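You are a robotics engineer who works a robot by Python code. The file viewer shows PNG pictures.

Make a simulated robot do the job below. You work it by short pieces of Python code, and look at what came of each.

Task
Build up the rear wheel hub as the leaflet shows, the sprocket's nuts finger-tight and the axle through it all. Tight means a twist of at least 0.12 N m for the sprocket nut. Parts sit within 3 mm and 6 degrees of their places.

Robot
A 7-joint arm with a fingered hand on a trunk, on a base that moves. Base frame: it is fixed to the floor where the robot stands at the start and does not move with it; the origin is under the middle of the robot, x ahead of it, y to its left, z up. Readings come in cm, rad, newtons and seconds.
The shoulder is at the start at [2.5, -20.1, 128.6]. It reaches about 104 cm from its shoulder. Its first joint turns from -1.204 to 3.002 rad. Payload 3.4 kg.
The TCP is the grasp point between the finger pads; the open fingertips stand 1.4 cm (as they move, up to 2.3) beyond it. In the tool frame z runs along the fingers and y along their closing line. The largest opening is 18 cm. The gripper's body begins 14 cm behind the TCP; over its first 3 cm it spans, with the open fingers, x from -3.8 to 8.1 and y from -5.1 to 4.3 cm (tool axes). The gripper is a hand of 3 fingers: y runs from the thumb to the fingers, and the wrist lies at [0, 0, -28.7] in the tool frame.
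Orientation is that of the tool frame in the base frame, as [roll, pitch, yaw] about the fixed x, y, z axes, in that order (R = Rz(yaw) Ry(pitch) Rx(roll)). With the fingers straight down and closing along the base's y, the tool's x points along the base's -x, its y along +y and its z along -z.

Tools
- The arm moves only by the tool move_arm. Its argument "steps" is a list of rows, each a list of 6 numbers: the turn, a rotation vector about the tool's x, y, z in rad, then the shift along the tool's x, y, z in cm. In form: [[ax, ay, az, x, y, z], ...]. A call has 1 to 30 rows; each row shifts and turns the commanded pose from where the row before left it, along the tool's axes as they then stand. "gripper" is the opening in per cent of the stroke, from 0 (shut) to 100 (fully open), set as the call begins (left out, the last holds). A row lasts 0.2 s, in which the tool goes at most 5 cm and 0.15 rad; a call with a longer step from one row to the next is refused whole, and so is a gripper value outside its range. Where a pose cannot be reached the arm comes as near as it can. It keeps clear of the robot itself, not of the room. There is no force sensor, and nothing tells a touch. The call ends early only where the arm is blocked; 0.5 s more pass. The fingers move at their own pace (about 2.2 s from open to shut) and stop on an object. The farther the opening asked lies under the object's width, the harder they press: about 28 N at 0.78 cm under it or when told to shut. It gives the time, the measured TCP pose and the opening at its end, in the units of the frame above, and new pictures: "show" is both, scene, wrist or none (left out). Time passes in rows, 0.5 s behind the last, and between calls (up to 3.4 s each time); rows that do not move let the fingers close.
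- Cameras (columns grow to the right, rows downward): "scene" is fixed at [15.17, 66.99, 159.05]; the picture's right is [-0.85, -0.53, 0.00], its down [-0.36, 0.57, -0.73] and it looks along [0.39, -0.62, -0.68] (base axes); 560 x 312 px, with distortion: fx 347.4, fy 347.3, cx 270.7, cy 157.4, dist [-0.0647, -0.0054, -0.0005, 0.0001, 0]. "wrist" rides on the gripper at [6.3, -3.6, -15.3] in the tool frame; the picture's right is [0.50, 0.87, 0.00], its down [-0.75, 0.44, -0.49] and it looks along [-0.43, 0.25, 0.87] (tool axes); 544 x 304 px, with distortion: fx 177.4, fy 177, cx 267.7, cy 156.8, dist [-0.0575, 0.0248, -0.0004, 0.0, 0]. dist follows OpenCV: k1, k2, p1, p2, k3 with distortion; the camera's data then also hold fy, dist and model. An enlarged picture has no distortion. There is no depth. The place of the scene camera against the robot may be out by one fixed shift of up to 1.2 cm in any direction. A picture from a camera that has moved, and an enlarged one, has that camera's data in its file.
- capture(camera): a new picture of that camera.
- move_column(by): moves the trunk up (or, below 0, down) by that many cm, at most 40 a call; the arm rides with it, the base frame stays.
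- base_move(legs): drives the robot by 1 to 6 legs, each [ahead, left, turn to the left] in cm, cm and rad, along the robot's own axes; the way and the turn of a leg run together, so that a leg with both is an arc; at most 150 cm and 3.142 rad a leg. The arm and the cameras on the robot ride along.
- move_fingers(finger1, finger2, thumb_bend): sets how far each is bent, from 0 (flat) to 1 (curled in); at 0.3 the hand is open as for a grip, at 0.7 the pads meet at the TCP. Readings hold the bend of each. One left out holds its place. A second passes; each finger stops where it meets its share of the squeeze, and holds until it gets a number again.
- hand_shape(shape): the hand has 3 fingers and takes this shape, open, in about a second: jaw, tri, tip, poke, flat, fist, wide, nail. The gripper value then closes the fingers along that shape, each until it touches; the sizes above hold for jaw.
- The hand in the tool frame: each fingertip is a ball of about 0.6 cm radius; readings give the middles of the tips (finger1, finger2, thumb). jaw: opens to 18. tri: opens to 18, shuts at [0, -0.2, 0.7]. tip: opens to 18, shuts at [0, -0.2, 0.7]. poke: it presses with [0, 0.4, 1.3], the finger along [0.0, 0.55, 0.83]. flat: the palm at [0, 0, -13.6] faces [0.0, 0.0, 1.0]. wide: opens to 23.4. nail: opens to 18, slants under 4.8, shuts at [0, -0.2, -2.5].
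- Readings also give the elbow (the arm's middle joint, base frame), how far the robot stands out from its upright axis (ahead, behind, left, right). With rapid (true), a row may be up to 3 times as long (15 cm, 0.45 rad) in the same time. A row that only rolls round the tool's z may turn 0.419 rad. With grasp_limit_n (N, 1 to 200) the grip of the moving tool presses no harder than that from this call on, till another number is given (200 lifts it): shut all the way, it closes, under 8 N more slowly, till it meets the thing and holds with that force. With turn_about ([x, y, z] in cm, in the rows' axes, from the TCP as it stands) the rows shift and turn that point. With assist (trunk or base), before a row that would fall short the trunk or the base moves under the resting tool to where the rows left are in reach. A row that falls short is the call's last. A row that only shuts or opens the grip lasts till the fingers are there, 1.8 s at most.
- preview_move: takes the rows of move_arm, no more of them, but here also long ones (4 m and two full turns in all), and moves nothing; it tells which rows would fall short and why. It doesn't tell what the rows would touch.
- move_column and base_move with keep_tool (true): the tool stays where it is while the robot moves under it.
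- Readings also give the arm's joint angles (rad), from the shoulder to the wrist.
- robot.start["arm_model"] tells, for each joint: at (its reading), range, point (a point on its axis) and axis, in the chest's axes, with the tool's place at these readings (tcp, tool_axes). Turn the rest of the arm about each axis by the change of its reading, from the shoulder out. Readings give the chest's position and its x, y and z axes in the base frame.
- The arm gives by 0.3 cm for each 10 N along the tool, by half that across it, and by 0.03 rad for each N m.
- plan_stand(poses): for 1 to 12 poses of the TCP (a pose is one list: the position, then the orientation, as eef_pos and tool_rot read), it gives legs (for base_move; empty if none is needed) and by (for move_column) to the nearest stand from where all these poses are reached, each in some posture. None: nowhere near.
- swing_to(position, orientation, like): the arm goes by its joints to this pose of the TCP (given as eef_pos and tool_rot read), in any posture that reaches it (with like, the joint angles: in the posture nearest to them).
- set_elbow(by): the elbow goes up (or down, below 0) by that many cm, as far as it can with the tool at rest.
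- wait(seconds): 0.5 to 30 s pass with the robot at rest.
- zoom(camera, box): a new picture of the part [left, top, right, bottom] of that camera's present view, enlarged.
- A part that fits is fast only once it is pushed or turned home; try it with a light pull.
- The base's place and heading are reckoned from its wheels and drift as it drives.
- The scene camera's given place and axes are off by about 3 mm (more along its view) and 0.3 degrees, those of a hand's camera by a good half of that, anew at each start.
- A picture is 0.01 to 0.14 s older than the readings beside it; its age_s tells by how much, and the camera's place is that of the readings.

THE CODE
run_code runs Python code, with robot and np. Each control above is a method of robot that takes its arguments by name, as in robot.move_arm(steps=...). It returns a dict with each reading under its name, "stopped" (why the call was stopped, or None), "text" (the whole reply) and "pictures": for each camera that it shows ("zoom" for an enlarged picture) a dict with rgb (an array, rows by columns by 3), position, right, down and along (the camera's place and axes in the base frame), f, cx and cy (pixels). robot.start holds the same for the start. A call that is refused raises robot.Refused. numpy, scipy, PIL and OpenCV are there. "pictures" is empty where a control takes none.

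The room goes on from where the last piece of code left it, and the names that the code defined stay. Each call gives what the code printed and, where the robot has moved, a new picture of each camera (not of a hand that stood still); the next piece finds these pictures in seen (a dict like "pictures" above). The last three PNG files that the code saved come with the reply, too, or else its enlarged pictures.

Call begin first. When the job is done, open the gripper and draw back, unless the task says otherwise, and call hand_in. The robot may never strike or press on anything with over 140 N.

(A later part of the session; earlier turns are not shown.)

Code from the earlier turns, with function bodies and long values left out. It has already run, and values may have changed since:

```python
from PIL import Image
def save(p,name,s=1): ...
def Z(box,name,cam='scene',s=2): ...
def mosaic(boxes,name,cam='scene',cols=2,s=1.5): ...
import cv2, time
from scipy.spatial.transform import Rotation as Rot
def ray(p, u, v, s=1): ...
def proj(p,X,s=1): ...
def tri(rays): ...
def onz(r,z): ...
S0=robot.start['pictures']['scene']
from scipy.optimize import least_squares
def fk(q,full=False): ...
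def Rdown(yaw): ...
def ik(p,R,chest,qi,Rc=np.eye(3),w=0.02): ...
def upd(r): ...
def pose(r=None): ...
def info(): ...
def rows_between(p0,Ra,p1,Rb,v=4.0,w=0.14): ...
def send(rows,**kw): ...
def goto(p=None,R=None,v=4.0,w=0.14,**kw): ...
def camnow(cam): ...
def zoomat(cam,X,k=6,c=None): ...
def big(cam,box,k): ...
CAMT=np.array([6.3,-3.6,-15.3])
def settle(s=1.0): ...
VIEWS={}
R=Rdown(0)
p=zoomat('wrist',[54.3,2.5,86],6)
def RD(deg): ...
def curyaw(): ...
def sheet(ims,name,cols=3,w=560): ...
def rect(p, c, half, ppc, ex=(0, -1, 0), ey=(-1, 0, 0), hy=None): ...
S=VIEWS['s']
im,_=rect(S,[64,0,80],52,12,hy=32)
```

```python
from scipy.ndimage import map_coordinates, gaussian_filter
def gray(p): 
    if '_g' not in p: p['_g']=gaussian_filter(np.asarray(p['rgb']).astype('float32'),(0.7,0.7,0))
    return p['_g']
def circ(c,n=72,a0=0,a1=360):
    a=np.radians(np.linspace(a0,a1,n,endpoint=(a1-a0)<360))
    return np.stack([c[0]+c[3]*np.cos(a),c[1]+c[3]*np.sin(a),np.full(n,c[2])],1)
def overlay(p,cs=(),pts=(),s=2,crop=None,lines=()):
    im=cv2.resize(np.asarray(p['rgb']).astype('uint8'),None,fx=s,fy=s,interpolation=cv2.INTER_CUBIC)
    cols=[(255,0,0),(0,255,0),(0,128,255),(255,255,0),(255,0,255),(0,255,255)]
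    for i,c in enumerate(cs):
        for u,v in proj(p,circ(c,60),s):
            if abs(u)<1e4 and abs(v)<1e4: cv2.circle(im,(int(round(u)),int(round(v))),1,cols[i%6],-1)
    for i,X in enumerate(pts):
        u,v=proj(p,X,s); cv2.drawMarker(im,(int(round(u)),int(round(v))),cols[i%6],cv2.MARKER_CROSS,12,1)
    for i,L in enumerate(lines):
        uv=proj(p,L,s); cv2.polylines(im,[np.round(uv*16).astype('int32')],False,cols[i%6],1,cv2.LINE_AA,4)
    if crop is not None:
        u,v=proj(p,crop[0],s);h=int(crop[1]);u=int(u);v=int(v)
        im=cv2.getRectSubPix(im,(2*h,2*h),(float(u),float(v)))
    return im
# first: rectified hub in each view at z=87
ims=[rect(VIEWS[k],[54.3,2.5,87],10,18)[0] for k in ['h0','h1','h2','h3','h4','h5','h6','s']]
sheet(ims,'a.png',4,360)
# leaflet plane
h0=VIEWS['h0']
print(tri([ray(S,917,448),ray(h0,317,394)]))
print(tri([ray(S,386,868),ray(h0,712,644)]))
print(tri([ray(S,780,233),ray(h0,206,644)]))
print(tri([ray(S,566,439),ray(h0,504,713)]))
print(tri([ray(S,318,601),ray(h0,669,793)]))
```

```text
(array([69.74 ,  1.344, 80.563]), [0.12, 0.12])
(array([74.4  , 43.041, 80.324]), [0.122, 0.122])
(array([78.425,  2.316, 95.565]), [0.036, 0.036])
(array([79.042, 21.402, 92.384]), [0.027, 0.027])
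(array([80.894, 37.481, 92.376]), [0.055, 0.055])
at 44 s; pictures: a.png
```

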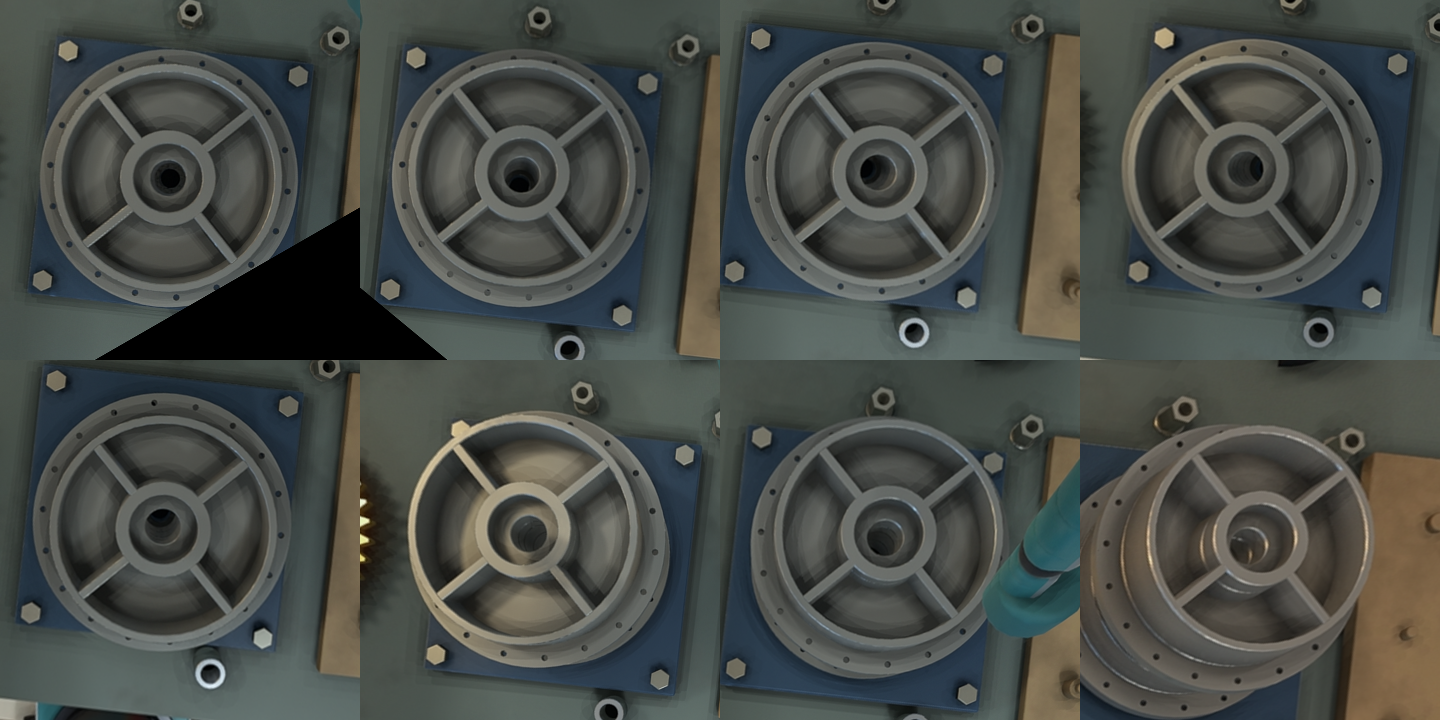

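```python
LP=np.array([[69.74,1.344,80.563],[74.4,43.041,80.324],[78.425,2.316,95.565],[79.042,21.402,92.384],[80.894,37.481,92.376]])
Lc=LP.mean(0);_,_,Vt=np.linalg.svd(LP-Lc);Ln=Vt[2]*np.sign(-Vt[2][0]);print('n',Ln,(LP-Lc)@Ln)
Lex=np.cross([0,0,1],Ln);Lex/=np.linalg.norm(Lex);Ley=np.cross(Lex,Ln)
def g8(im): return cv2.cvtColor(im,cv2.COLOR_RGB2GRAY).astype('float32')
def subpix(res):
    _,m,_,(x,y)=cv2.minMaxLoc(res)
    if x<1 or y<1 or x>res.shape[1]-2 or y>res.shape[0]-2: return None,m
    dx=0.5*(res[y,x-1]-res[y,x+1])/(res[y,x-1]-2*res[y,x]+res[y,x+1]);dy=0.5*(res[y-1,x]-res[y+1,x])/(res[y-1,x]-2*res[y,x]+res[y+1,x])
    return (x+dx,y+dy),m
def patch_track(X,ref,views,half,ex=(0,-1,0),ey=(-1,0,0),srch=0.9,ppc=25,thr=0.8,grad=False):
    def pre(im):
        g=cv2.GaussianBlur(g8(im),(0,0),1.2)
        if grad: g=np.sqrt(np.hypot(cv2.Sobel(g,cv2.CV_32F,1,0),cv2.Sobel(g,cv2.CV_32F,0,1))+1)
        return g
    t,_=rect(VIEWS[ref],X,half,ppc,ex,ey);t=pre(t)
    ob={ref:proj(VIEWS[ref],X)}
    for k in views:
        if k==ref: continue
        im,toW=rect(VIEWS[k],X,half+srch,ppc,ex,ey)
        if (im.sum(2)==0).mean()>0.01: continue
        xy,m=subpix(cv2.matchTemplate(pre(im),t,cv2.TM_CCOEFF_NORMED))
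        if xy is None or m<thr: continue
        ob[k]=proj(VIEWS[k],toW(xy[0]+(t.shape[1]-1)/2,xy[1]+(t.shape[0]-1)/2))
    return ob
VK=['s','h0','h1','h2','h3','h4','h5','h6','h7']
tracks=[]
im,toW=rect(S,Lc+Ley*0,24,15,Lex,Ley,hy=16)
pts=cv2.goodFeaturesToTrack(g8(im),250,0.05,18)[:,0]
for u,v in pts:
    X=toW(u,v)
    if X[2]<81.3 or X[2]>103 or abs((X-Lc)@Lex)>23: continue
    ob=patch_track(X,'s',VK,0.9,Lex,Ley,thr=0.88)
    if len(ob)>=3: tracks.append((X,ob,'leaf'))
print(len(tracks),{k:sum(k in t[1] for t in tracks) for k in VK})
named={'b1':((926,556),81.7),'b2':((1272,527),81.7),'b3':((1122,676),81.7),'sh1':((877,683),81.3),'sh2':((965,743),81.3),'sh3':((881,823),81.3),'sh4':((792,758),81.3),'collar':((1279,576),82),'nut4':((965,469),81.4),'nut3':((1071,394),81.4),'nut1':((1133,267),81.4),'nut2':((1255,336),82.1),'red':((1352,329),81.9),'seal':((992,270),80.6),'wA':((952,299),80.2),'wB':((1298,204),80.2),'wC':((1381,240),81.1),'boss':((1100,472),87.7),'brass':((874,278),81.1),'sprc':((878,751),81.3)}
for nm,(uv,z) in named.items():
    X=onz(ray(S,*uv),z)
    half={'boss':3.0,'red':1.6,'seal':1.6,'sprc':2.9}.get(nm,0.85)
    for it in range(2):
        ob=patch_track(X,'s',VK,half,grad=True,thr=0.6,srch=0.9 if it==0 else 0.6)
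        if len(ob)>=3: X,res=tri([ray(VIEWS[k],*uv_) for k,uv_ in ob.items()]); X=onz(ray(S,*uv),X[2])
    print(nm,X,list(ob),res if len(ob)>=3 else '')
    if len(ob)>=3: tracks.append((X,ob,nm))
```

```text
n [-0.86   0.102  0.501] [-0.048  0.072  0.098 -0.082 -0.04 ]
163 {'s': 163, 'h0': 151, 'h1': 40, 'h2': 16, 'h3': 23, 'h4': 0, 'h5': 85, 'h6': 148, 'h7': 141}
b1 [62.452 10.034 81.735] ['s', 'h0', 'h1', 'h6'] [0.304, 0.167, 0.296, 0.053]
b2 [45.498 -3.994 81.421] ['s', 'h6'] 
b3 [47.196 11.648 81.597] ['s', 'h0', 'h6', 'h7'] [0.355, 0.09, 0.136, 0.199]
sh1 [58.776 19.88  81.932] ['s', 'h0', 'h1', 'h6', 'h7'] [0.317, 0.139, 0.291, 0.04, 0.075]
sh2 [52.066 20.608 81.793] ['s', 'h0', 'h6'] [0.24, 0.087, 0.179]
sh3 [52.837 27.37  81.766] ['s', 'h0', 'h6'] [0.216, 0.079, 0.165]
sh4 [59.62  26.579 81.786] ['s', 'h0', 'h6'] [0.188, 0.083, 0.151]
collar [43.069 -0.216 81.689] ['s', 'h6'] 
nut4 [65.213  1.908 81.275] ['s', 'h0', 'h1', 'h6', 'h7'] [0.346, 0.151, 0.311, 0.054, 0.102]
nut3 [63.314 -8.165 81.302] ['s', 'h0', 'h1', 'h6', 'h7'] [0.411, 0.138, 0.345, 0.062, 0.119]
nut1 [ 67.335 -23.252  81.077] ['s', 'h7'] 
nut2 [ 55.254 -20.048  81.787] ['s'] 
red [ 49.672 -24.338  81.9  ] ['s'] 
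seal [ 76.541 -17.761  80.6  ] ['s'] 
wA [ 77.293 -13.539  80.282] ['s', 'h1', 'h7'] [0.316, 0.344, 0.176]
wB [ 61.025 -38.526  80.2  ] ['s'] 
wC [ 52.879 -36.408  81.1  ] ['s'] 
boss [53.981  3.199 87.759] ['s', 'h0', 'h1', 'h6'] [0.388, 0.134, 0.331, 0.081]
brass [ 82.912 -11.456  81.312] ['s', 'h1', 'h6', 'h7'] [0.287, 0.306, 0.04, 0.187]
sprc [55.875 23.632 81.761] ['s', 'h0', 'h6'] [0.213, 0.085, 0.162]
at 44 s; pictures: none, as the robot has not moved
```

```python
from scipy.sparse import lil_matrix
def axesof(p): 
    M=np.stack([p['right'],p['down'],p['along']],1).astype(float);U,_,Vt=np.linalg.svd(M);return U@Vt
def setpose(p,o,M):
    q=dict(p);q['position']=np.array(o);q['right'],q['down'],q['along']=M[:,0],M[:,1],M[:,2];return q
for k in VK:
    VIEWS[k].setdefault('raw',(np.array(VIEWS[k]['position'],float),axesof(VIEWS[k])))
def he_apply(raw,x):  # correction in camera frame
    o,M=raw;return o+M@x[:3],M@Rot.from_rotvec(x[3:6]).as_matrix()
def w_apply(oM,x,piv=None):
    o,M=oM;D=Rot.from_rotvec(x[3:6]).as_matrix()
    return (o+x[:3] if piv is None else piv+D@(o-piv)+x[:3]),D@M
def BA(tracks,VK,sp=0.06,sr=0.0015):
    WK=[k for k in VK if k!='s'];nv=len(WK);n=len(tracks)
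    obs=[(i,k,np.array(uv)) for i,t in enumerate(tracks) for k,uv in t[1].items() if k in VK]
    byv={k:(np.array([o[0] for o in obs if o[1]==k],int),np.array([o[2] for o in obs if o[1]==k])) for k in VK}
    def cams(x):
        C={'s':setpose(VIEWS['s'],*he_apply(VIEWS['s']['raw'],x[0:6]))}
        for j,k in enumerate(WK): C[k]=setpose(VIEWS[k],*w_apply(he_apply(VIEWS[k]['raw'],x[6:12]),x[12+6*j:18+6*j],VIEWS[k]['pose'][0]))
        return C
    nc=12+6*nv
    def f(x):
        C=cams(x);P=x[nc:].reshape(-1,3);r=[]
        for k in VK:
            ii,uv=byv[k]
            if len(ii): r.append(((proj(C[k],P[ii])-uv)/0.35).ravel())
        r=np.concatenate(r);r=np.sign(r)*np.sqrt(2*(np.sqrt(1+r*r)-1))
        pr=np.r_[x[0:3]/1.0,x[3:6]/0.008,x[6:9]/0.3,x[9:12]/0.004,(x[12:nc].reshape(-1,6)/([sp]*3+[sr]*3)).ravel()]
        return np.r_[r,pr]
    x0=np.r_[np.zeros(nc),np.array([t[0] for t in tracks]).ravel()]
    # dense Gauss-Newton with structured finite differences
    x=x0.copy()
    idx=np.concatenate([np.repeat(byv[k][0],2) for k in VK if len(byv[k][0])])
    for it in range(25):
        r=f(x);J=np.zeros((len(r),len(x)))
        for j in range(nc):
            d=np.zeros(len(x));d[j]=1e-5;J[:,j]=(f(x+d)-r)/1e-5
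        for a in range(3):
            d=np.zeros(len(x));d[nc+a::3]=1e-5;g=(f(x+d)-r)/1e-5;J[np.arange(len(idx)),nc+3*idx+a]=g[:len(idx)]
        dx=-np.linalg.solve(J.T@J+1e-6*np.eye(len(x)),J.T@r);st=1
        while st>1e-3 and np.sum(f(x+st*dx)**2)>np.sum(r*r): st/=2
        x=x+st*dx
        if np.abs(st*dx).max()<1e-5: break
    C=cams(x);P=x[nc:].reshape(-1,3)
    for k in VK:
        ii,uv=byv[k]
        if len(ii): print(k,len(ii),'med px %.2f'%np.median(np.linalg.norm(np.atleast_2d(proj(C[k],P[ii]))-uv,axis=1)), '' if k=='s' else (x[12+6*WK.index(k):15+6*WK.index(k)],x[15+6*WK.index(k):18+6*WK.index(k)]*1000))
        VIEWS[k].update({a:C[k][a] for a in ('position','right','down','along')})
    print('scene',x[:3],x[3:6]*1000,'HE',x[6:9],x[9:12]*1000)
    return x,P
x,P=BA(tracks,VK)
for rep in range(2):
    keep=[(P[i],t[1],t[2]) for i,t in enumerate(tracks) if t[2]=='leaf']
    tr2=[]
    for X,ob,nm in keep:
        ob=patch_track(X,'s',VK,0.9,Lex,Ley,thr=0.88,srch=0.4)
        if len(ob)>=3: tr2.append((X,ob,nm))
    for nm,(uv,z) in named.items():
        prev=[P[i] for i,t in enumerate(tracks) if t[2]==nm]
        X=prev[0] if prev else onz(ray(S,*uv),z)
        half={'boss':3.0,'red':1.6,'seal':1.6,'sprc':2.9}.get(nm,0.85)
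        ref='h1' if nm in('b1','b2','b3','collar','nut4','nut3','nut1','nut2','red','boss') else 's'
        ob=patch_track(X,ref,VK,half,grad=True,thr=0.6,srch=0.7)
        if len(ob)>=3: tr2.append((X,ob,nm))
    tracks=tr2;x,P=BA(tracks,VK)
for i,t in enumerate(tracks):
    if t[2]!='leaf': print(t[2],P[i],{k:round(float(np.linalg.norm(proj(VIEWS[k],P[i])-uv)),1) for k,uv in t[1].items()})
```

```text
s 175 med px 0.05 
h0 161 med px 0.05 (array([0.086, 0.063, 0.039]), array([ 0.459, -1.017,  0.4  ]))
h1 47 med px 0.06 (array([-0.117,  0.034,  0.062]), array([-1.122,  0.141,  0.3  ]))
h2 16 med px 0.06 (array([0.004, 0.   , 0.009]), array([-0.021, -0.166,  0.004]))
h3 23 med px 0.08 (array([-0.047, -0.109, -0.045]), array([-0.567,  1.139,  0.235]))
h5 85 med px 0.05 (array([-0.003,  0.074, -0.03 ]), array([-0.285,  0.317, -0.25 ]))
h6 159 med px 0.05 (array([ 0.065, -0.028,  0.011]), array([-0.459, -0.335,  0.039]))
h7 147 med px 0.06 (array([ 0.011, -0.031, -0.042]), array([-0.146,  0.453, -0.774]))
scene [-0.366 -0.008  1.196] [ 1.896 -3.734  2.026] HE [0.013 0.205 0.067] [-2.612  1.448  1.59 ]
s 181 med px 0.04 
h0 162 med px 0.05 (array([0.087, 0.059, 0.035]), array([ 0.666, -0.876,  0.514]))
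h1 53 med px 0.05 (array([-0.128,  0.055,  0.073]), array([-1.304,  0.291, -0.119]))
h2 29 med px 0.08 (array([ 0.029, -0.002, -0.002]), array([-0.25 ,  0.261,  1.208]))
h3 48 med px 0.05 (array([-0.042, -0.104, -0.053]), array([-0.973,  1.009,  0.211]))
h4 11 med px 0.06 (array([-0.031, -0.002,  0.034]), array([ 0.115, -0.23 , -1.153]))
h5 98 med px 0.04 (array([ 0.017,  0.073, -0.045]), array([-0.148,  0.419, -0.102]))
h6 162 med px 0.04 (array([ 0.062, -0.038,  0.016]), array([-0.164,  0.03 ,  0.123]))
h7 154 med px 0.05 (array([ 0.003, -0.038, -0.055]), array([ 0.075,  0.023, -0.739]))
scene [-0.269  0.042  1.231] [ 2.307 -4.765  2.164] HE [0.037 0.214 0.066] [-2.681  1.102  1.124]
s 182 med px 0.03 
h0 162 med px 0.04 (array([0.088, 0.059, 0.035]), array([ 0.679, -0.864,  0.508]))
h1 54 med px 0.05 (array([-0.13 ,  0.056,  0.073]), array([-1.355,  0.197, -0.12 ]))
h2 29 med px 0.07 (array([ 0.03 , -0.003, -0.002]), array([-0.219,  0.29 ,  1.226]))
h3 48 med px 0.05 (array([-0.043, -0.104, -0.053]), array([-0.952,  0.945,  0.194]))
h4 11 med px 0.06 (array([-0.031, -0.002,  0.033]), array([ 0.092, -0.245, -1.135]))
h5 98 med px 0.04 (array([ 0.017,  0.073, -0.044]), array([-0.162,  0.444, -0.125]))
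h6 162 med px 0.04 (array([ 0.063, -0.038,  0.016]), array([-0.155,  0.06 ,  0.118]))
h7 155 med px 0.05 (array([ 0.004, -0.039, -0.054]), array([ 0.081,  0.07 , -0.728]))
scene [-0.281  0.027  1.232] [ 2.172 -4.651  2.1  ] HE [0.037 0.213 0.067] [-2.695  1.113  1.14 ]
b1 [63.164 10.172 81.886] {'h1': 0.1, 's': 0.2, 'h0': 0.1, 'h2': 0.1, 'h3': 0.0, 'h4': 0.0, 'h5': 0.2, 'h6': 0.0}
b2 [46.34  -3.482 81.872] {'h1': 0.2, 's': 0.1, 'h2': 0.1, 'h3': 0.2, 'h4': 0.1, 'h5': 0.0, 'h6': 0.2, 'h7': 0.1}
b3 [47.98  11.908 81.871] {'h1': 0.2, 's': 0.1, 'h0': 0.1, 'h2': 0.1, 'h3': 0.0, 'h4': 0.1, 'h5': 0.1, 'h6': 0.2, 'h7': 0.0}
sh1 [59.461 19.983 82.192] {'s': 0.1, 'h0': 0.1, 'h1': 0.2, 'h3': 0.1, 'h4': 0.0, 'h5': 0.1, 'h6': 0.0, 'h7': 0.1}
sh2 [52.748 20.793 82.192] {'s': 0.1, 'h0': 0.0, 'h3': 0.0, 'h4': 0.0, 'h5': 0.1, 'h6': 0.1}
sh3 [53.488 27.468 82.188] {'s': 0.1, 'h0': 0.1, 'h3': 0.1, 'h4': 0.0, 'h5': 0.1, 'h6': 0.1}
sh4 [60.194 26.673 82.188] {'s': 0.0, 'h0': 0.1, 'h3': 0.1, 'h5': 0.1, 'h6': 0.1}
collar [43.877  0.232 81.942] {'h1': 0.2, 's': 0.2, 'h2': 0.1, 'h3': 0.1, 'h4': 0.1, 'h5': 0.1, 'h6': 0.3, 'h7': 0.2}
nut4 [65.948  2.103 81.404] {'h1': 0.1, 's': 0.1, 'h0': 0.0, 'h2': 0.0, 'h3': 0.1, 'h4': 0.2, 'h5': 0.1, 'h6': 0.1, 'h7': 0.1}
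nut3 [64.1   -7.869 81.413] {'h1': 0.1, 's': 0.1, 'h0': 0.1, 'h2': 0.0, 'h3': 0.1, 'h4': 0.1, 'h5': 0.1, 'h6': 0.1, 'h7': 0.2}
nut1 [ 67.972 -22.618  81.4  ] {'h1': 0.1, 's': 0.1, 'h2': 0.1, 'h7': 0.0}
nut2 [ 55.963 -19.325  82.193] {'h1': 0.0, 's': 0.1, 'h2': 0.1, 'h4': 0.1, 'h7': 0.1}
red [ 50.58  -23.973  81.906] {'h1': 0.1, 's': 0.2, 'h2': 0.1, 'h7': 0.1}
wA [ 78.033 -13.299  80.32 ] {'s': 0.3, 'h1': 0.2, 'h7': 0.1}
wB [ 61.846 -37.889  80.306] {'s': 0.2, 'h1': 0.1, 'h2': 0.0, 'h7': 0.0}
wC [ 53.829 -35.908  81.103] {'s': 0.0, 'h2': 0.1, 'h7': 0.1}
boss [54.727  3.513 87.901] {'h1': 0.1, 's': 0.3, 'h0': 0.1, 'h2': 0.3, 'h3': 0.2, 'h4': 0.2, 'h5': 0.1, 'h6': 0.1, 'h7': 0.3}
brass [ 83.658 -11.257  81.341] {'s': 0.0, 'h1': 0.4, 'h2': 0.1, 'h6': 0.1, 'h7': 0.0}
sprc [56.502 23.761 82.16 ] {'s': 0.0, 'h0': 0.1, 'h3': 0.0, 'h5': 0.2, 'h6': 0.1}
at 44 s; pictures: none, as the robot has not moved
```

```python
XS=x[:6].copy();XH=x[6:12].copy()
LM={t[2]:P[i].copy() for i,t in enumerate(tracks) if t[2]!='leaf'}
LEAF=np.array([P[i] for i,t in enumerate(tracks) if t[2]=='leaf'])
Lc=LEAF.mean(0);Ln=np.linalg.svd(LEAF-Lc)[2][2];Ln*=np.sign(-Ln[0]);Lex=np.cross([0,0,1],Ln);Lex/=np.linalg.norm(Lex);Ley=np.cross(Lex,Ln)
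print(Lc,Ln,np.std((LEAF-Lc)@Ln))
S0raw=(np.array(S0['position'],float),axesof(S0))
def fix(p,cam):
    raw=(np.array(p['position'],float),axesof(p))
    q=setpose(p,*he_apply(raw,XS if cam=='scene' else XH));q['raw']=raw;q['cam']=cam;q['pose']=pose();return q
def edges(p,c,win,n=72,pol=0,arcs=None,ch=None,mask=None):
    # returns image points on strongest edge near circle c; win in cm (radial); pol=+1: brighter outside
    g=gray(p);g=g.mean(2) if ch is None else g@np.array(ch,'float32')
    a=np.linspace(0,2*np.pi,n,endpoint=False)
    if arcs is not None: a=np.concatenate([np.radians(np.arange(u,v,360/n)) for u,v in arcs])
    d=np.stack([np.cos(a),np.sin(a),0*a],1);t=np.linspace(-win,win,41)
    X=np.array(c[:3])+d[:,None,:]*(c[3]+t)[None,:,None]
    uv=proj(p,X.reshape(-1,3)).reshape(len(a),41,2)
    prof=map_coordinates(g,[uv[...,1],uv[...,0]],order=3,mode='nearest',prefilter=False)
    gr=np.gradient(prof,axis=1);sc=gr*pol if pol else np.abs(gr)
    j=sc[:,1:-1].argmax(1)+1;i=np.arange(len(a))
    den=sc[i,j-1]-2*sc[i,j]+sc[i,j+1];ok=(sc[i,j]>=sc[i,j-1])&(sc[i,j]>=sc[i,j+1])&(den<0)
    dj=np.where(ok,0.5*(sc[i,j-1]-sc[i,j+1])/np.where(den<0,den,-1),0)
    Xe=np.array(c[:3])+d*(c[3]+t[j]+dj*(t[1]-t[0]))[:,None]
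    e=proj(p,Xe);H,W=g.shape
    pxs=np.linalg.norm(uv[:,-1]-uv[:,0],axis=1)/40
    ok&=(e[:,0]>2)&(e[:,0]<W-3)&(e[:,1]>2)&(e[:,1]<H-3)&(sc[i,j]/pxs>1.0)
    if mask is not None: ok&=~mask[np.clip(e[:,1].astype(int),0,H-1),np.clip(e[:,0].astype(int),0,W-1)]
    return e[ok]
def rays_of(p,e):
    xy=(e-[p['cx'],p['cy']])/p['f'];return xy[:,:1]*p['right']+xy[:,1:]*p['down']+p['along']
def fitcirc(ps,c,win=0.15,free=(1,1,1,1),its=3,verbose=True,**kw):
    c=np.array(c,float);fr=np.array(free,bool)
    for it in range(its):
        E=[(p,rays_of(p,edges(p,c,win*(1 if it==0 else 0.6),**kw))) for p in ps]
        def f(y):
            cc=c.copy();cc[fr]=y;r=[]
            for p,D in E:
                X=p['position']+D*((cc[2]-p['position'][2])/D[:,2])[:,None];r.append(np.hypot(X[:,0]-cc[0],X[:,1]-cc[1])-cc[3])
            return np.concatenate(r)
        s=least_squares(f,c[fr],loss='cauchy',f_scale=0.015);c[fr]=s.x
    if verbose: print('circle',c,'n',len(s.fun),'inl',int((np.abs(s.fun)<0.025).sum()),'med %.3f'%np.median(np.abs(s.fun)))
    return c
HV=[VIEWS[k] for k in ['h0','h1','h2','h3','h4','h5','h6']]
C={}
for nm,c in {'bossO':[54.73,3.51,87.9,2.6],'bossI':[54.73,3.51,87.9,1.72],'rimO':[54.73,3.51,87.9,6.25],'rimI':[54.73,3.51,87.9,5.85],'bore':[54.73,3.51,86.8,0.92],'flange':[54.73,3.51,85.9,7.4]}.items():
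    print(nm,end=' ');C[nm]=fitcirc(HV,c,0.18)
ims=[overlay(VIEWS[k],list(C.values()),s=2,crop=([54.7,3.5,87],330)) for k in ['h1','h5','s']]
sheet(ims,'a.png',3,600)
```

```text
[77.569 18.353 90.327] [-0.861  0.092  0.499] 0.0037438471763656537
bossO circle [54.717  3.434 87.881  2.577] n 495 inl 424 med 0.008
bossI circle [54.716  3.437 87.892  1.864] n 504 inl 471 med 0.007
rimO circle [54.721  3.433 87.898  6.147] n 499 inl 431 med 0.010
rimI circle [54.712  3.441 87.92   5.715] n 504 inl 439 med 0.009
bore circle [54.718  3.434 87.109  0.976] n 504 inl 473 med 0.007
flange circle [54.718  3.424 85.977  7.455] n 478 inl 453 med 0.005
at 44 s; pictures: a.png
```

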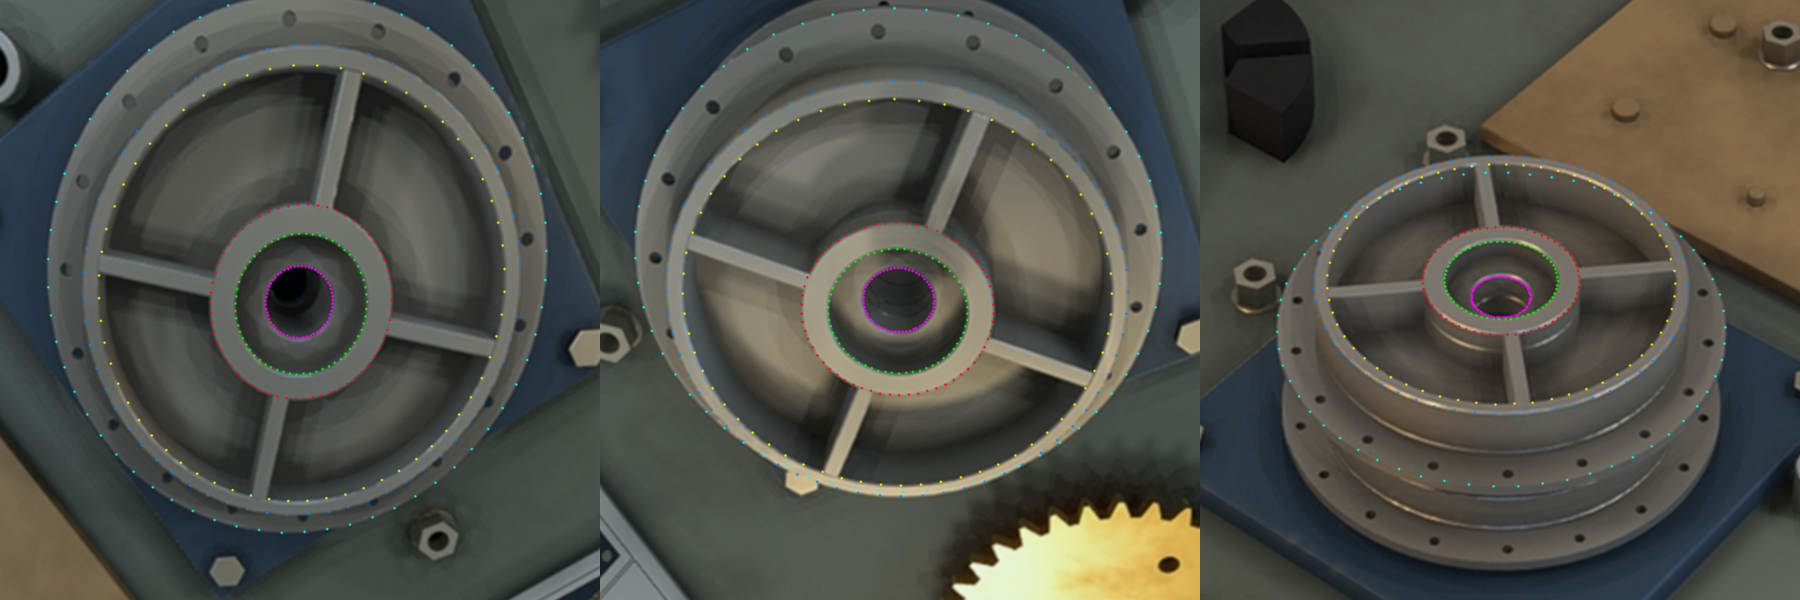

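```python
HUB=np.array([54.717,3.434]);
def snap(box=[120,0,420,304],k=3): return fix(big('wrist',box,k),'wrist')
def wz(X,k=6): return fix(zoomat('wrist',X,k),'wrist')
def sz(X,k=6): return fix(zoomat('scene',X,k),'scene')
for nm,pos,yaw in [('p0',[68,-18,100],-30),('p1',[70,-20,95],-120),('p2',[68,-33,96],-60),('p3',[60,-32,101],60),('p4',[58,-30,101],-150)]:
    if nm=='p4': goto([60,-32,101],RD(-40))
    goto(pos,RD(yaw));settle();info()
    VIEWS[nm]=snap([110,0,430,304],3)
sheet([VIEWS['p%d'%i] for i in range(5)],'a.png',3,600)
```

```text
t 47.3 pos [ 68.17 -18.15 100.13] yaw -29.8 zaxis [-0.003 -0.003 -1.   ] w 17.99 q [ 2.01  0.87 -2.11  1.9   1.76 -1.3  -0.12] elb [39.54, -38.9, 138.09] base [12.03, 8.71, 0.0] chest [12.85, 8.33, 128.59]
t 51.1 pos [ 69.88 -19.65  95.01] yaw -119.9 zaxis [ 0.003  0.005 -1.   ] w 17.99 q [ 1.93  0.86 -2.16  1.82  1.71 -1.2   1.4 ] elb [40.76, -38.3, 136.48] base [12.04, 8.71, 0.0] chest [12.87, 8.27, 128.8]
t 54.2 pos [ 68.05 -32.86  95.97] yaw -60.0 zaxis [-0.006 -0.006 -1.   ] w 17.99 q [ 1.93  1.08 -2.13  1.76  1.68 -1.31  0.09] elb [34.1, -43.76, 134.02] base [12.03, 8.71, 0.0] chest [12.73, 8.27, 128.99]
t 59.0 pos [ 60.07 -32.01 101.07] yaw 59.9 zaxis [ 0.003  0.002 -1.   ] w 17.99 q [ 2.03  1.3  -2.04  2.06  1.64 -1.48 -1.89] elb [26.51, -47.63, 133.16] base [12.04, 8.71, 0.0] chest [12.82, 8.19, 128.86]
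t 66.4 pos [ 58.   -29.9  101.04] yaw -150.0 zaxis [-0.005 -0.007 -1.   ] w 17.99 q [ 2.06  1.31 -2.08  2.15  1.64 -1.48  1.85] elb [26.09, -47.63, 133.41] base [12.04, 8.71, 0.0] chest [12.61, 8.33, 129.16]
at 66 s; pictures: scene, wrist, a.png
```

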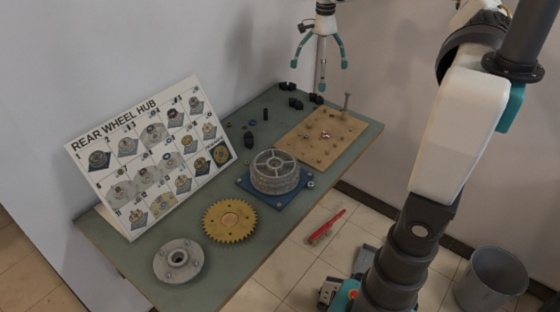

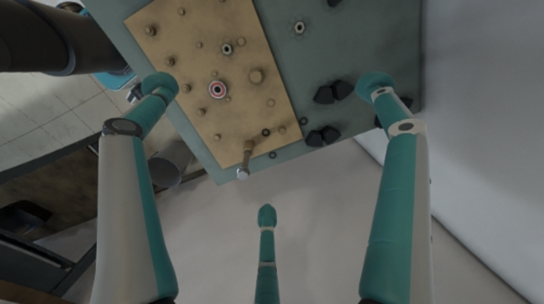

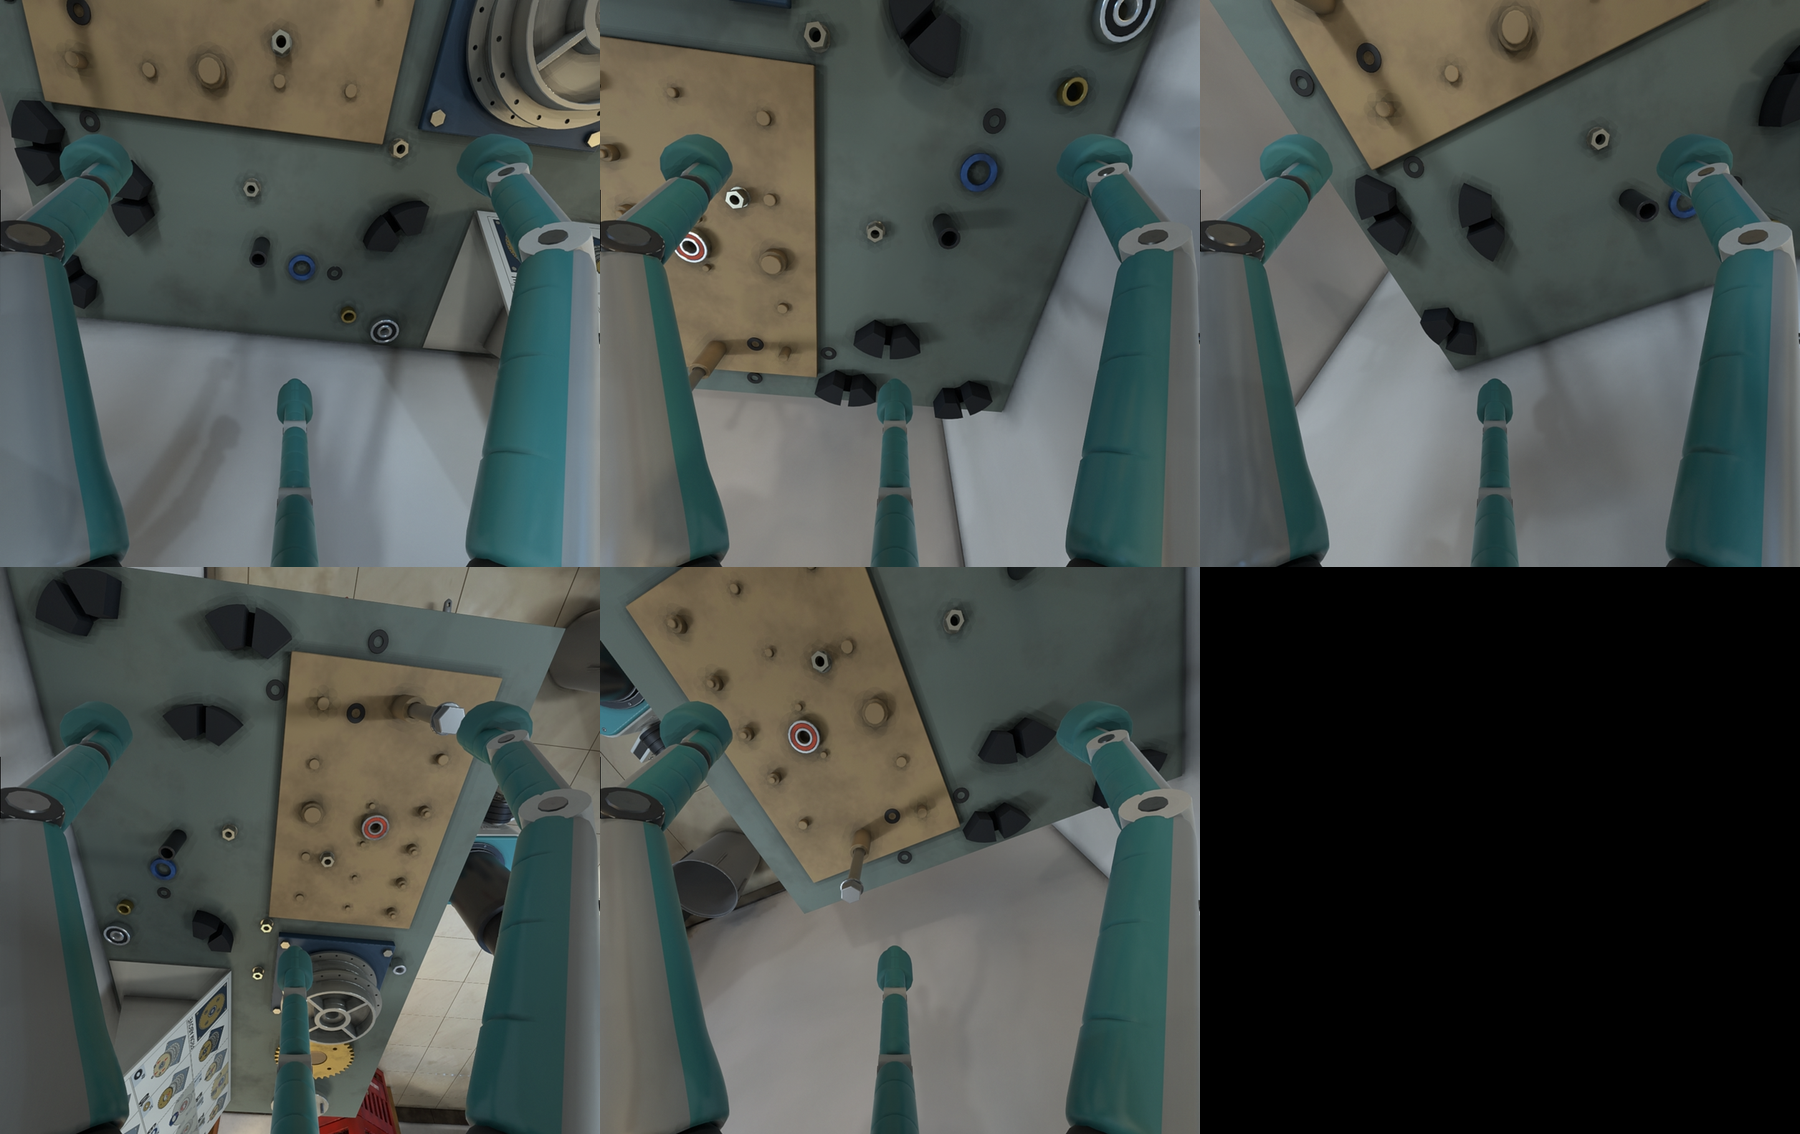

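```python
def prep(im,grad):
    g=cv2.GaussianBlur(g8(im),(0,0),1.2)
    if grad: g=np.sqrt(np.hypot(cv2.Sobel(g,cv2.CV_32F,1,0),cv2.Sobel(g,cv2.CV_32F,0,1))+1)
    return g
MARKS={}
EXH,EYH=np.array([0,-1.,0]),np.array([-1.,0,0])
def addmark(nm,X,ref,half=0.85,leaf=False):
    ex,ey=(Lex,Ley) if leaf else (EXH,EYH)
    MARKS[nm]=dict(X=np.array(X),ex=ex,ey=ey,half=half,grad=not leaf,t=prep(rect(ref,X,half,25,ex,ey)[0],not leaf),thr=0.88 if leaf else 0.62)
def findmark(p,m,srch=0.45):
    uv=proj(p,m['X']);H,W=p['rgb'].shape[:2]
    if not(5<uv[0]<W-5 and 5<uv[1]<H-5) or (m['X']-p['position'])@p['along']<1: return None
    im,toW=rect(p,m['X'],m['half']+srch,25,m['ex'],m['ey'])
    if (im.sum(2)==0).mean()>0.01: return None
    t=m['t'];xy,s=subpix(cv2.matchTemplate(prep(im,m['grad']),t,cv2.TM_CCOEFF_NORMED))
    if xy is None or s<m['thr']: return None
    return proj(p,toW(xy[0]+(t.shape[1]-1)/2,xy[1]+(t.shape[0]-1)/2))
def localize(p,skip=(),srch=0.45,verbose=True,sp=0.08):
    base=(np.array(p['position']),axesof(p));piv=p['pose'][0];q=p
    for it in range(2):
        ob={k:findmark(q,m,srch) for k,m in MARKS.items() if k not in skip};ob={k:v for k,v in ob.items() if v is not None}
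        if len(ob)==0: print('localize: no marks');return p
        X=np.array([MARKS[k]['X'] for k in ob]);uv=np.array(list(ob.values()));wt=np.array([0.5 if k[0]=='L' else 1 for k in ob])[:,None]
        def f(y):
            r=((proj(setpose(p,*w_apply(base,y,piv)),X)-uv)*wt/(0.25*p['f']/520)).ravel();r=np.sign(r)*np.sqrt(np.log1p(r*r))
            return np.r_[r,y[:3]/sp,y[3:]/0.001]
        y=least_squares(f,np.zeros(6),x_scale=[1,1,1,.03,.03,.03]).x;q=setpose(p,*w_apply(base,y,piv))
    e=np.linalg.norm(np.atleast_2d(proj(q,X))-uv,axis=1)
    q['corr']=y;q['tpose']=(piv+y[:3],Rot.from_rotvec(y[3:]).as_matrix()@p['pose'][1])
    if verbose: print('loc n=%d (%s) med %.2f px'%(len(ob),','.join(k for k in ob if k[0]!='L'),np.median(e)),'d',y[:3],y[3:]*1000)
    return q
for i,X in enumerate(LEAF[::3]): addmark('L%d'%i,X,VIEWS['s'],0.9,True)
for k in ('b1','b2','b3','collar','nut4','nut3','nut1','nut2','red'): addmark(k,LM[k],VIEWS['h1'],1.6 if k=='red' else 0.85)
for k in ('sh1','sh2','sh3','sh4','wA','wB','wC'): addmark(k,LM[k],VIEWS['s'])
S=VIEWS['s']
PK=['p0','p1','p2','p3','p4']
for k in PK: VIEWS[k]=localize(VIEWS[k])
ALL=[VIEWS[k] for k in ['s','h0','h1','h2','h3','h4','h5','h6','h7']+PK]
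TZ=80.1
init={'tubeO':[*onz(ray(S,1056,207),84.8)[:2],84.8,0.85],'brassO':[83.66,-11.26,81.3,0.87],'sealO':[*onz(ray(S,992,270),80.7)[:2],80.7,1.45],
'redO':[50.58,-23.97,81.9,1.6],'blackO':[*onz(ray(VIEWS['h0'],139,514),81.1)[:2],81.1,1.6],'collarO':[43.88,0.23,81.94,0.95],'wA':[78.03,-13.3,80.3,0.85],'wB':[61.85,-37.89,80.3,0.85],'wC':[53.83,-35.9,81.1,0.85],'wD':[52.5,-42,80.3,0.85]}
ims=[]
for nm,c in init.items():
    ims.append(np.hstack([rect(VIEWS[k],c[:3],2.5,36)[0] for k in ['s','p0','p1','p3']]))
sheet(ims,'a.png',2,720)
```

```text
loc n=4 (nut3,nut1,nut2,wA) med 0.16 px d [-0.027  0.011  0.   ] [ 0.142 -0.087  0.445]
loc n=5 (nut3,nut1,nut2,wA,wC) med 0.14 px d [-0.066  0.079  0.071] [0.014 0.316 0.044]
loc n=2 (nut1,wC) med 0.71 px d [-0.132  0.104  0.063] [ 0.258  0.396 -0.171]
loc n=40 (b1,b2,collar,nut4,nut3,nut1,nut2,red,sh2,sh3,wC) med 0.14 px d [-0.149  0.126  0.012] [ 0.715  0.661 -0.563]
loc n=5 (nut1,nut2,red,wB,wC) med 0.13 px d [0.055 0.142 0.097] [ 0.223 -0.202 -0.147]
at 66 s; pictures: a.png
```

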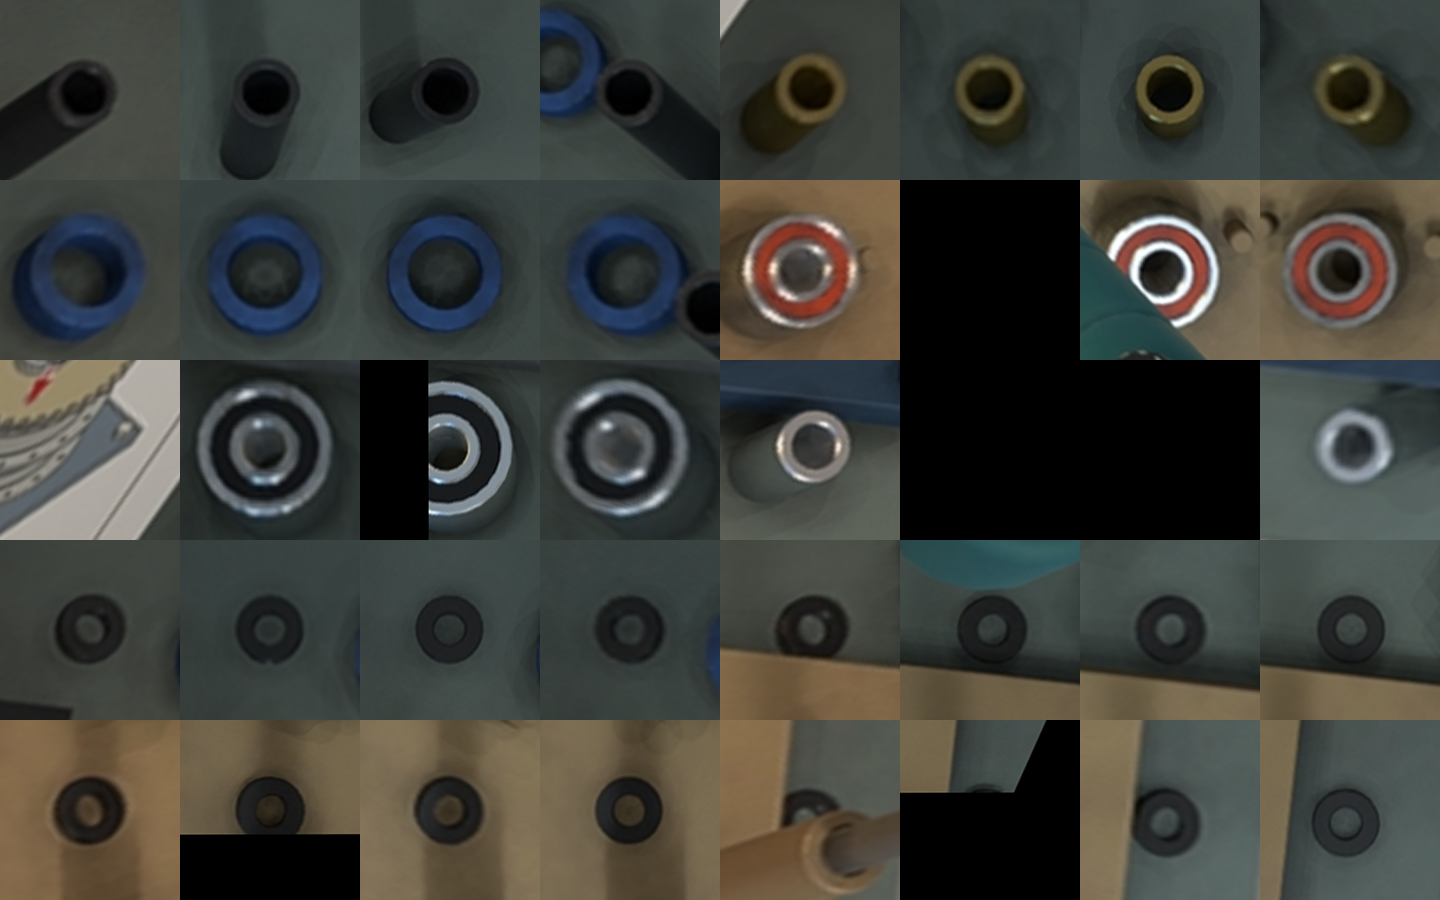

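```python
def V(*ks): return [VIEWS[k] for k in ks]
init['blackO']=[init['blackO'][0]+0.05,init['blackO'][1]+0.2,81.3,1.83];init['wD']=[52.15,-42.4,80.3,0.9]
for nm,vs,r,ri in [('tubeO',V('s','p0','p1','p2','p3'),0.88,0.62),('brassO',V('s','p0','p1','p3','h6'),0.9,0.62),('sealO',V('s','p0','p1','p3'),1.55,1.0),('redO',V('s','p1','p3','p4'),1.55,0.6),('blackO',V('h0','p0','p1','p3','h6'),1.83,0.6),('collarO',V('s','h1','h2','h3','h4','h5','h6'),1.0,0.62),('wA',V('s','p0','p1','p3'),0.9,0.45),('wB',V('s','p0','p1','p2','p3','p4'),0.9,0.45),('wC',V('s','p1','p2','p3','p4'),0.9,0.45),('wD',V('p1','p2','p3','p4'),0.9,0.45)]:
    c=list(init[nm]);c[3]=r;print(nm,end=' ');C[nm]=fitcirc(vs,c,0.16)
    c=C[nm].copy();c[3]=ri;print('    inner',end=' ');C[nm+'i']=fitcirc(vs,c,0.14)
ims=[]
for k in ['p2','p3','p4','s']:
    ims.append(rect(VIEWS[k],[71,-39,82.2],10,35,hy=13)[0])
sheet(ims,'a.png',2,700)
```

```text
tubeO circle [ 74.371 -21.902  84.683   0.94 ] n 315 inl 228 med 0.011
    inner circle [ 74.357 -21.897  84.733   0.644] n 316 inl 255 med 0.012
brassO circle [ 83.658 -11.256  81.325   0.939] n 354 inl 245 med 0.016
    inner circle [ 83.649 -11.254  81.348   0.628] n 360 inl 291 med 0.013
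sealO circle [ 77.164 -17.283  80.758   1.554] n 258 inl 183 med 0.018
    inner circle [ 77.172 -17.296  80.784   1.034] n 286 inl 246 med 0.009
redO circle [ 50.594 -23.819  81.92    1.464] n 245 inl 126 med 0.024
    inner circle [ 50.541 -23.696  81.923   0.627] n 288 inl 185 med 0.015
blackO circle [85.962 -6.383 81.332  1.853] n 317 inl 245 med 0.013
    inner circle [85.959 -6.383 81.331  0.588] n 287 inl 166 med 0.017
collarO circle [43.985  0.122 81.907  0.983] n 504 inl 444 med 0.010
    inner circle [43.982  0.125 81.95   0.628] n 504 inl 458 med 0.007
wA circle [ 78.045 -13.288  80.282   0.949] n 279 inl 252 med 0.009
    inner circle [ 78.047 -13.29   80.273   0.404] n 273 inl 262 med 0.007
wB circle [ 61.847 -37.923  80.306   0.955] n 412 inl 293 med 0.013
    inner circle [ 61.863 -37.929  80.288   0.404] n 422 inl 325 med 0.011
wC circle [ 53.811 -35.875  81.105   0.943] n 360 inl 302 med 0.010
    inner circle [ 53.806 -35.886  81.074   0.407] n 344 inl 305 med 0.010
wD circle [ 52.183 -42.397  80.385   0.921] n 140 inl 63 med 0.032
    inner circle [ 52.14  -42.33   80.291   0.524] n 142 inl 75 med 0.023
at 66 s; pictures: a.png
```

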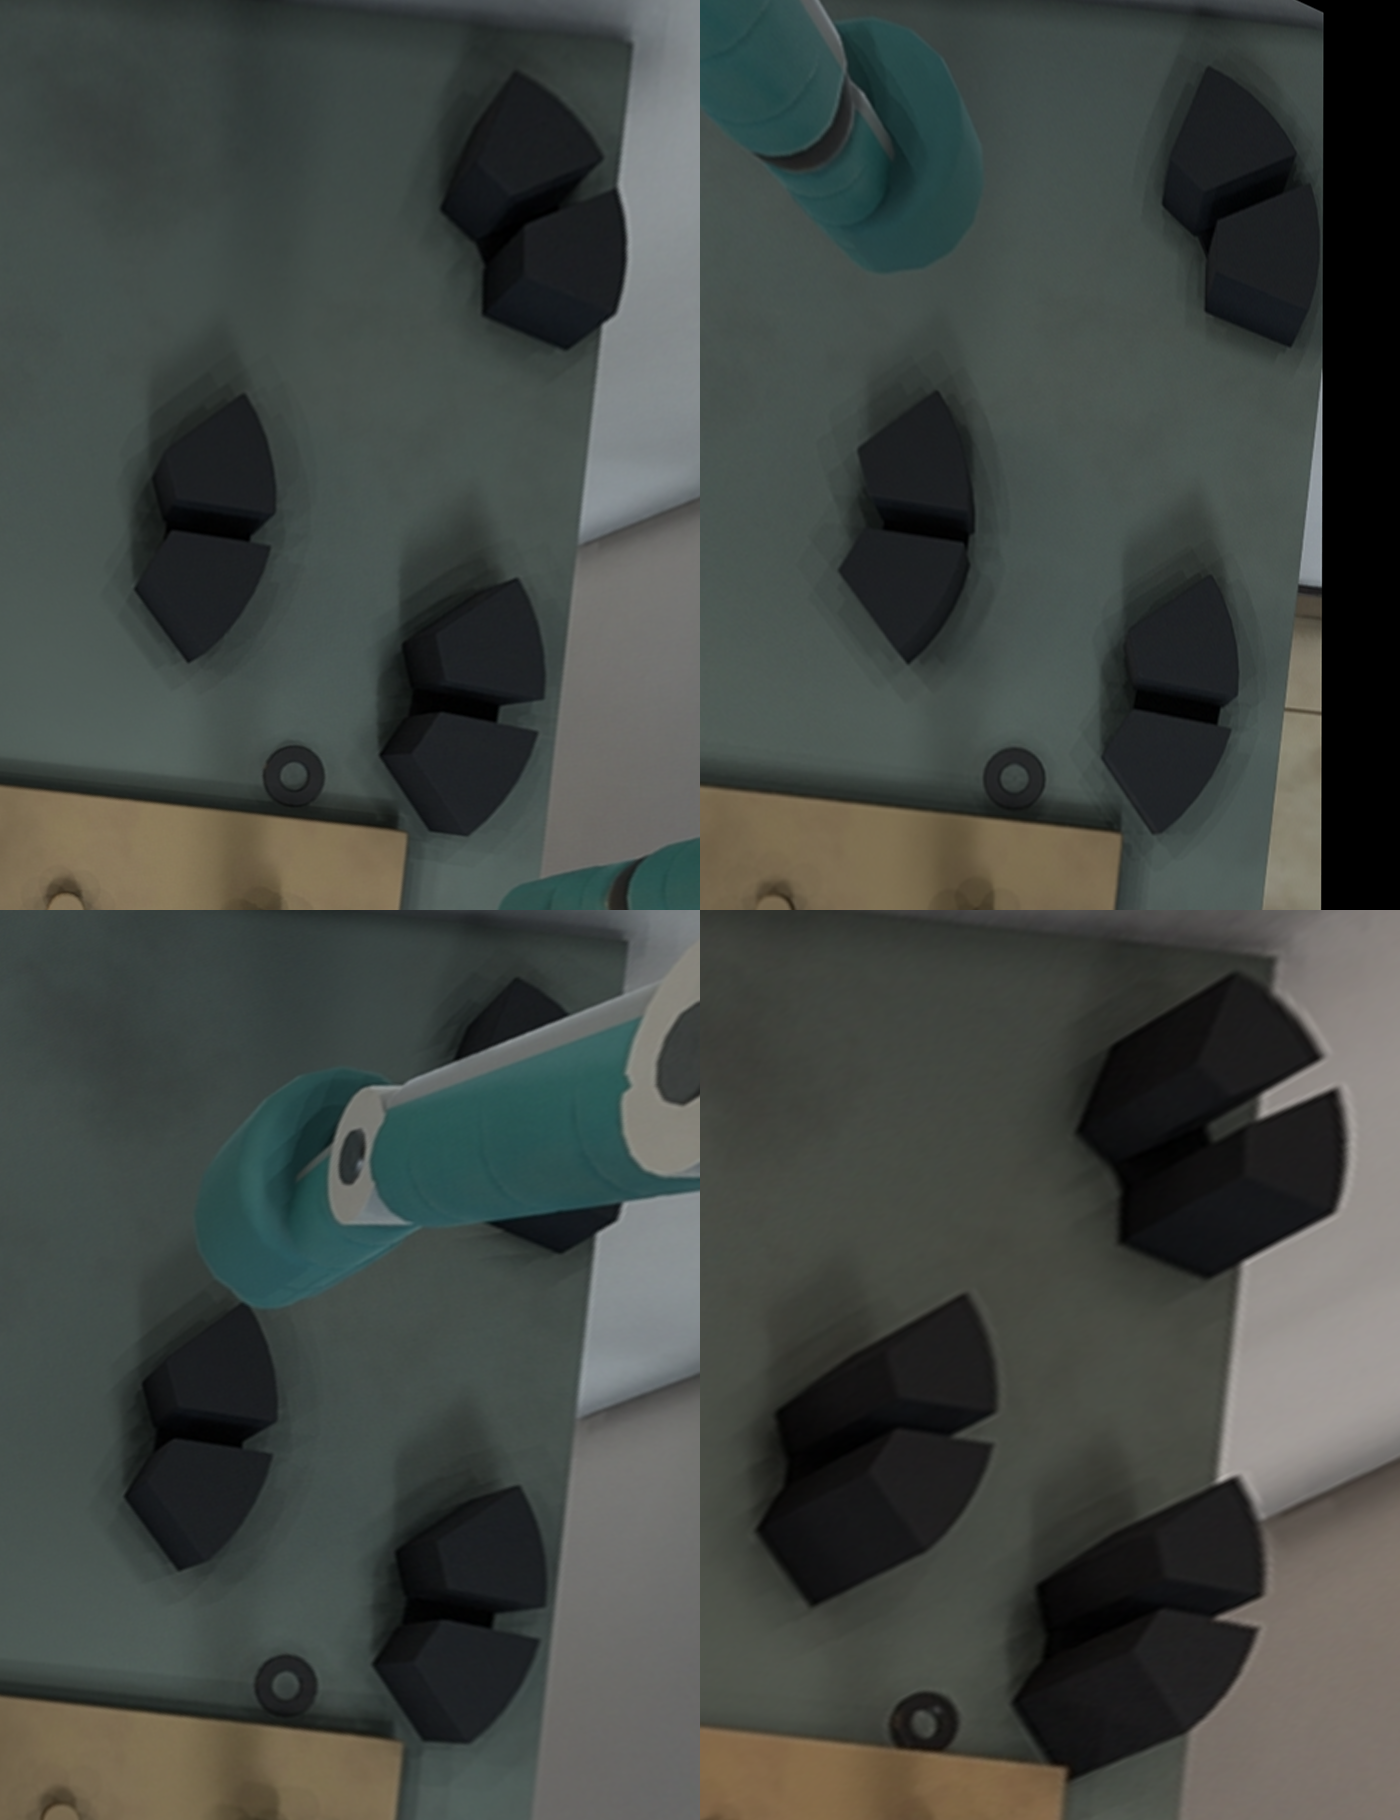

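```python
goto([56,-10,104],RD(-60));goto([52,18,102],RD(30));info()
def grip(g,n=1,**kw):
    r=upd(robot.move_arm(steps=[[0]*6]*n,gripper=float(g),**kw));return r
ims=[];ims2=[]
for g in (40,20,10,0):
    r=grip(g);r=settle(1.0);print(g,r['width'],r['bend'],r['fingertips'])
    p,R=pose();ims.append(sz(p+[0,0,3],5));ims2.append(wz(p,2.5))
sheet(ims,'a.png',2,700);sheet(ims2,'b.png',2,700)
```

```text
t 72.5 pos [ 51.67  18.18 102.11] yaw 29.9 zaxis [ 0.001  0.008 -1.   ] w 17.99 q [ 1.86  0.26 -1.74  2.14  1.74 -1.34 -0.25] elb [51.38, -18.35, 138.35] base [12.04, 8.7, 0.0] chest [12.83, 8.63, 128.59]
40 7.14 [0.54, 0.54, 0.54] [[3.63, 2.12, 0.72], [-3.7, 2.14, 0.67], [-0.06, -4.2, 0.77]]
20 3.4 [0.62, 0.62, 0.62] [[1.99, 1.23, 0.78], [-2.1, 1.2, 0.8], [0.01, -2.34, 0.81]]
10 1.81 [0.66, 0.66, 0.66] [[1.33, 0.7, 0.67], [-1.27, 0.69, 0.68], [0.03, -1.46, 0.67]]
0 0.0 [0.7, 0.7, 0.72] [[0.3, 0.38, 0.65], [-0.31, 0.32, 0.73], [-0.05, -0.27, 0.52]]
at 82 s; pictures: scene, wrist, a.png, b.png
```

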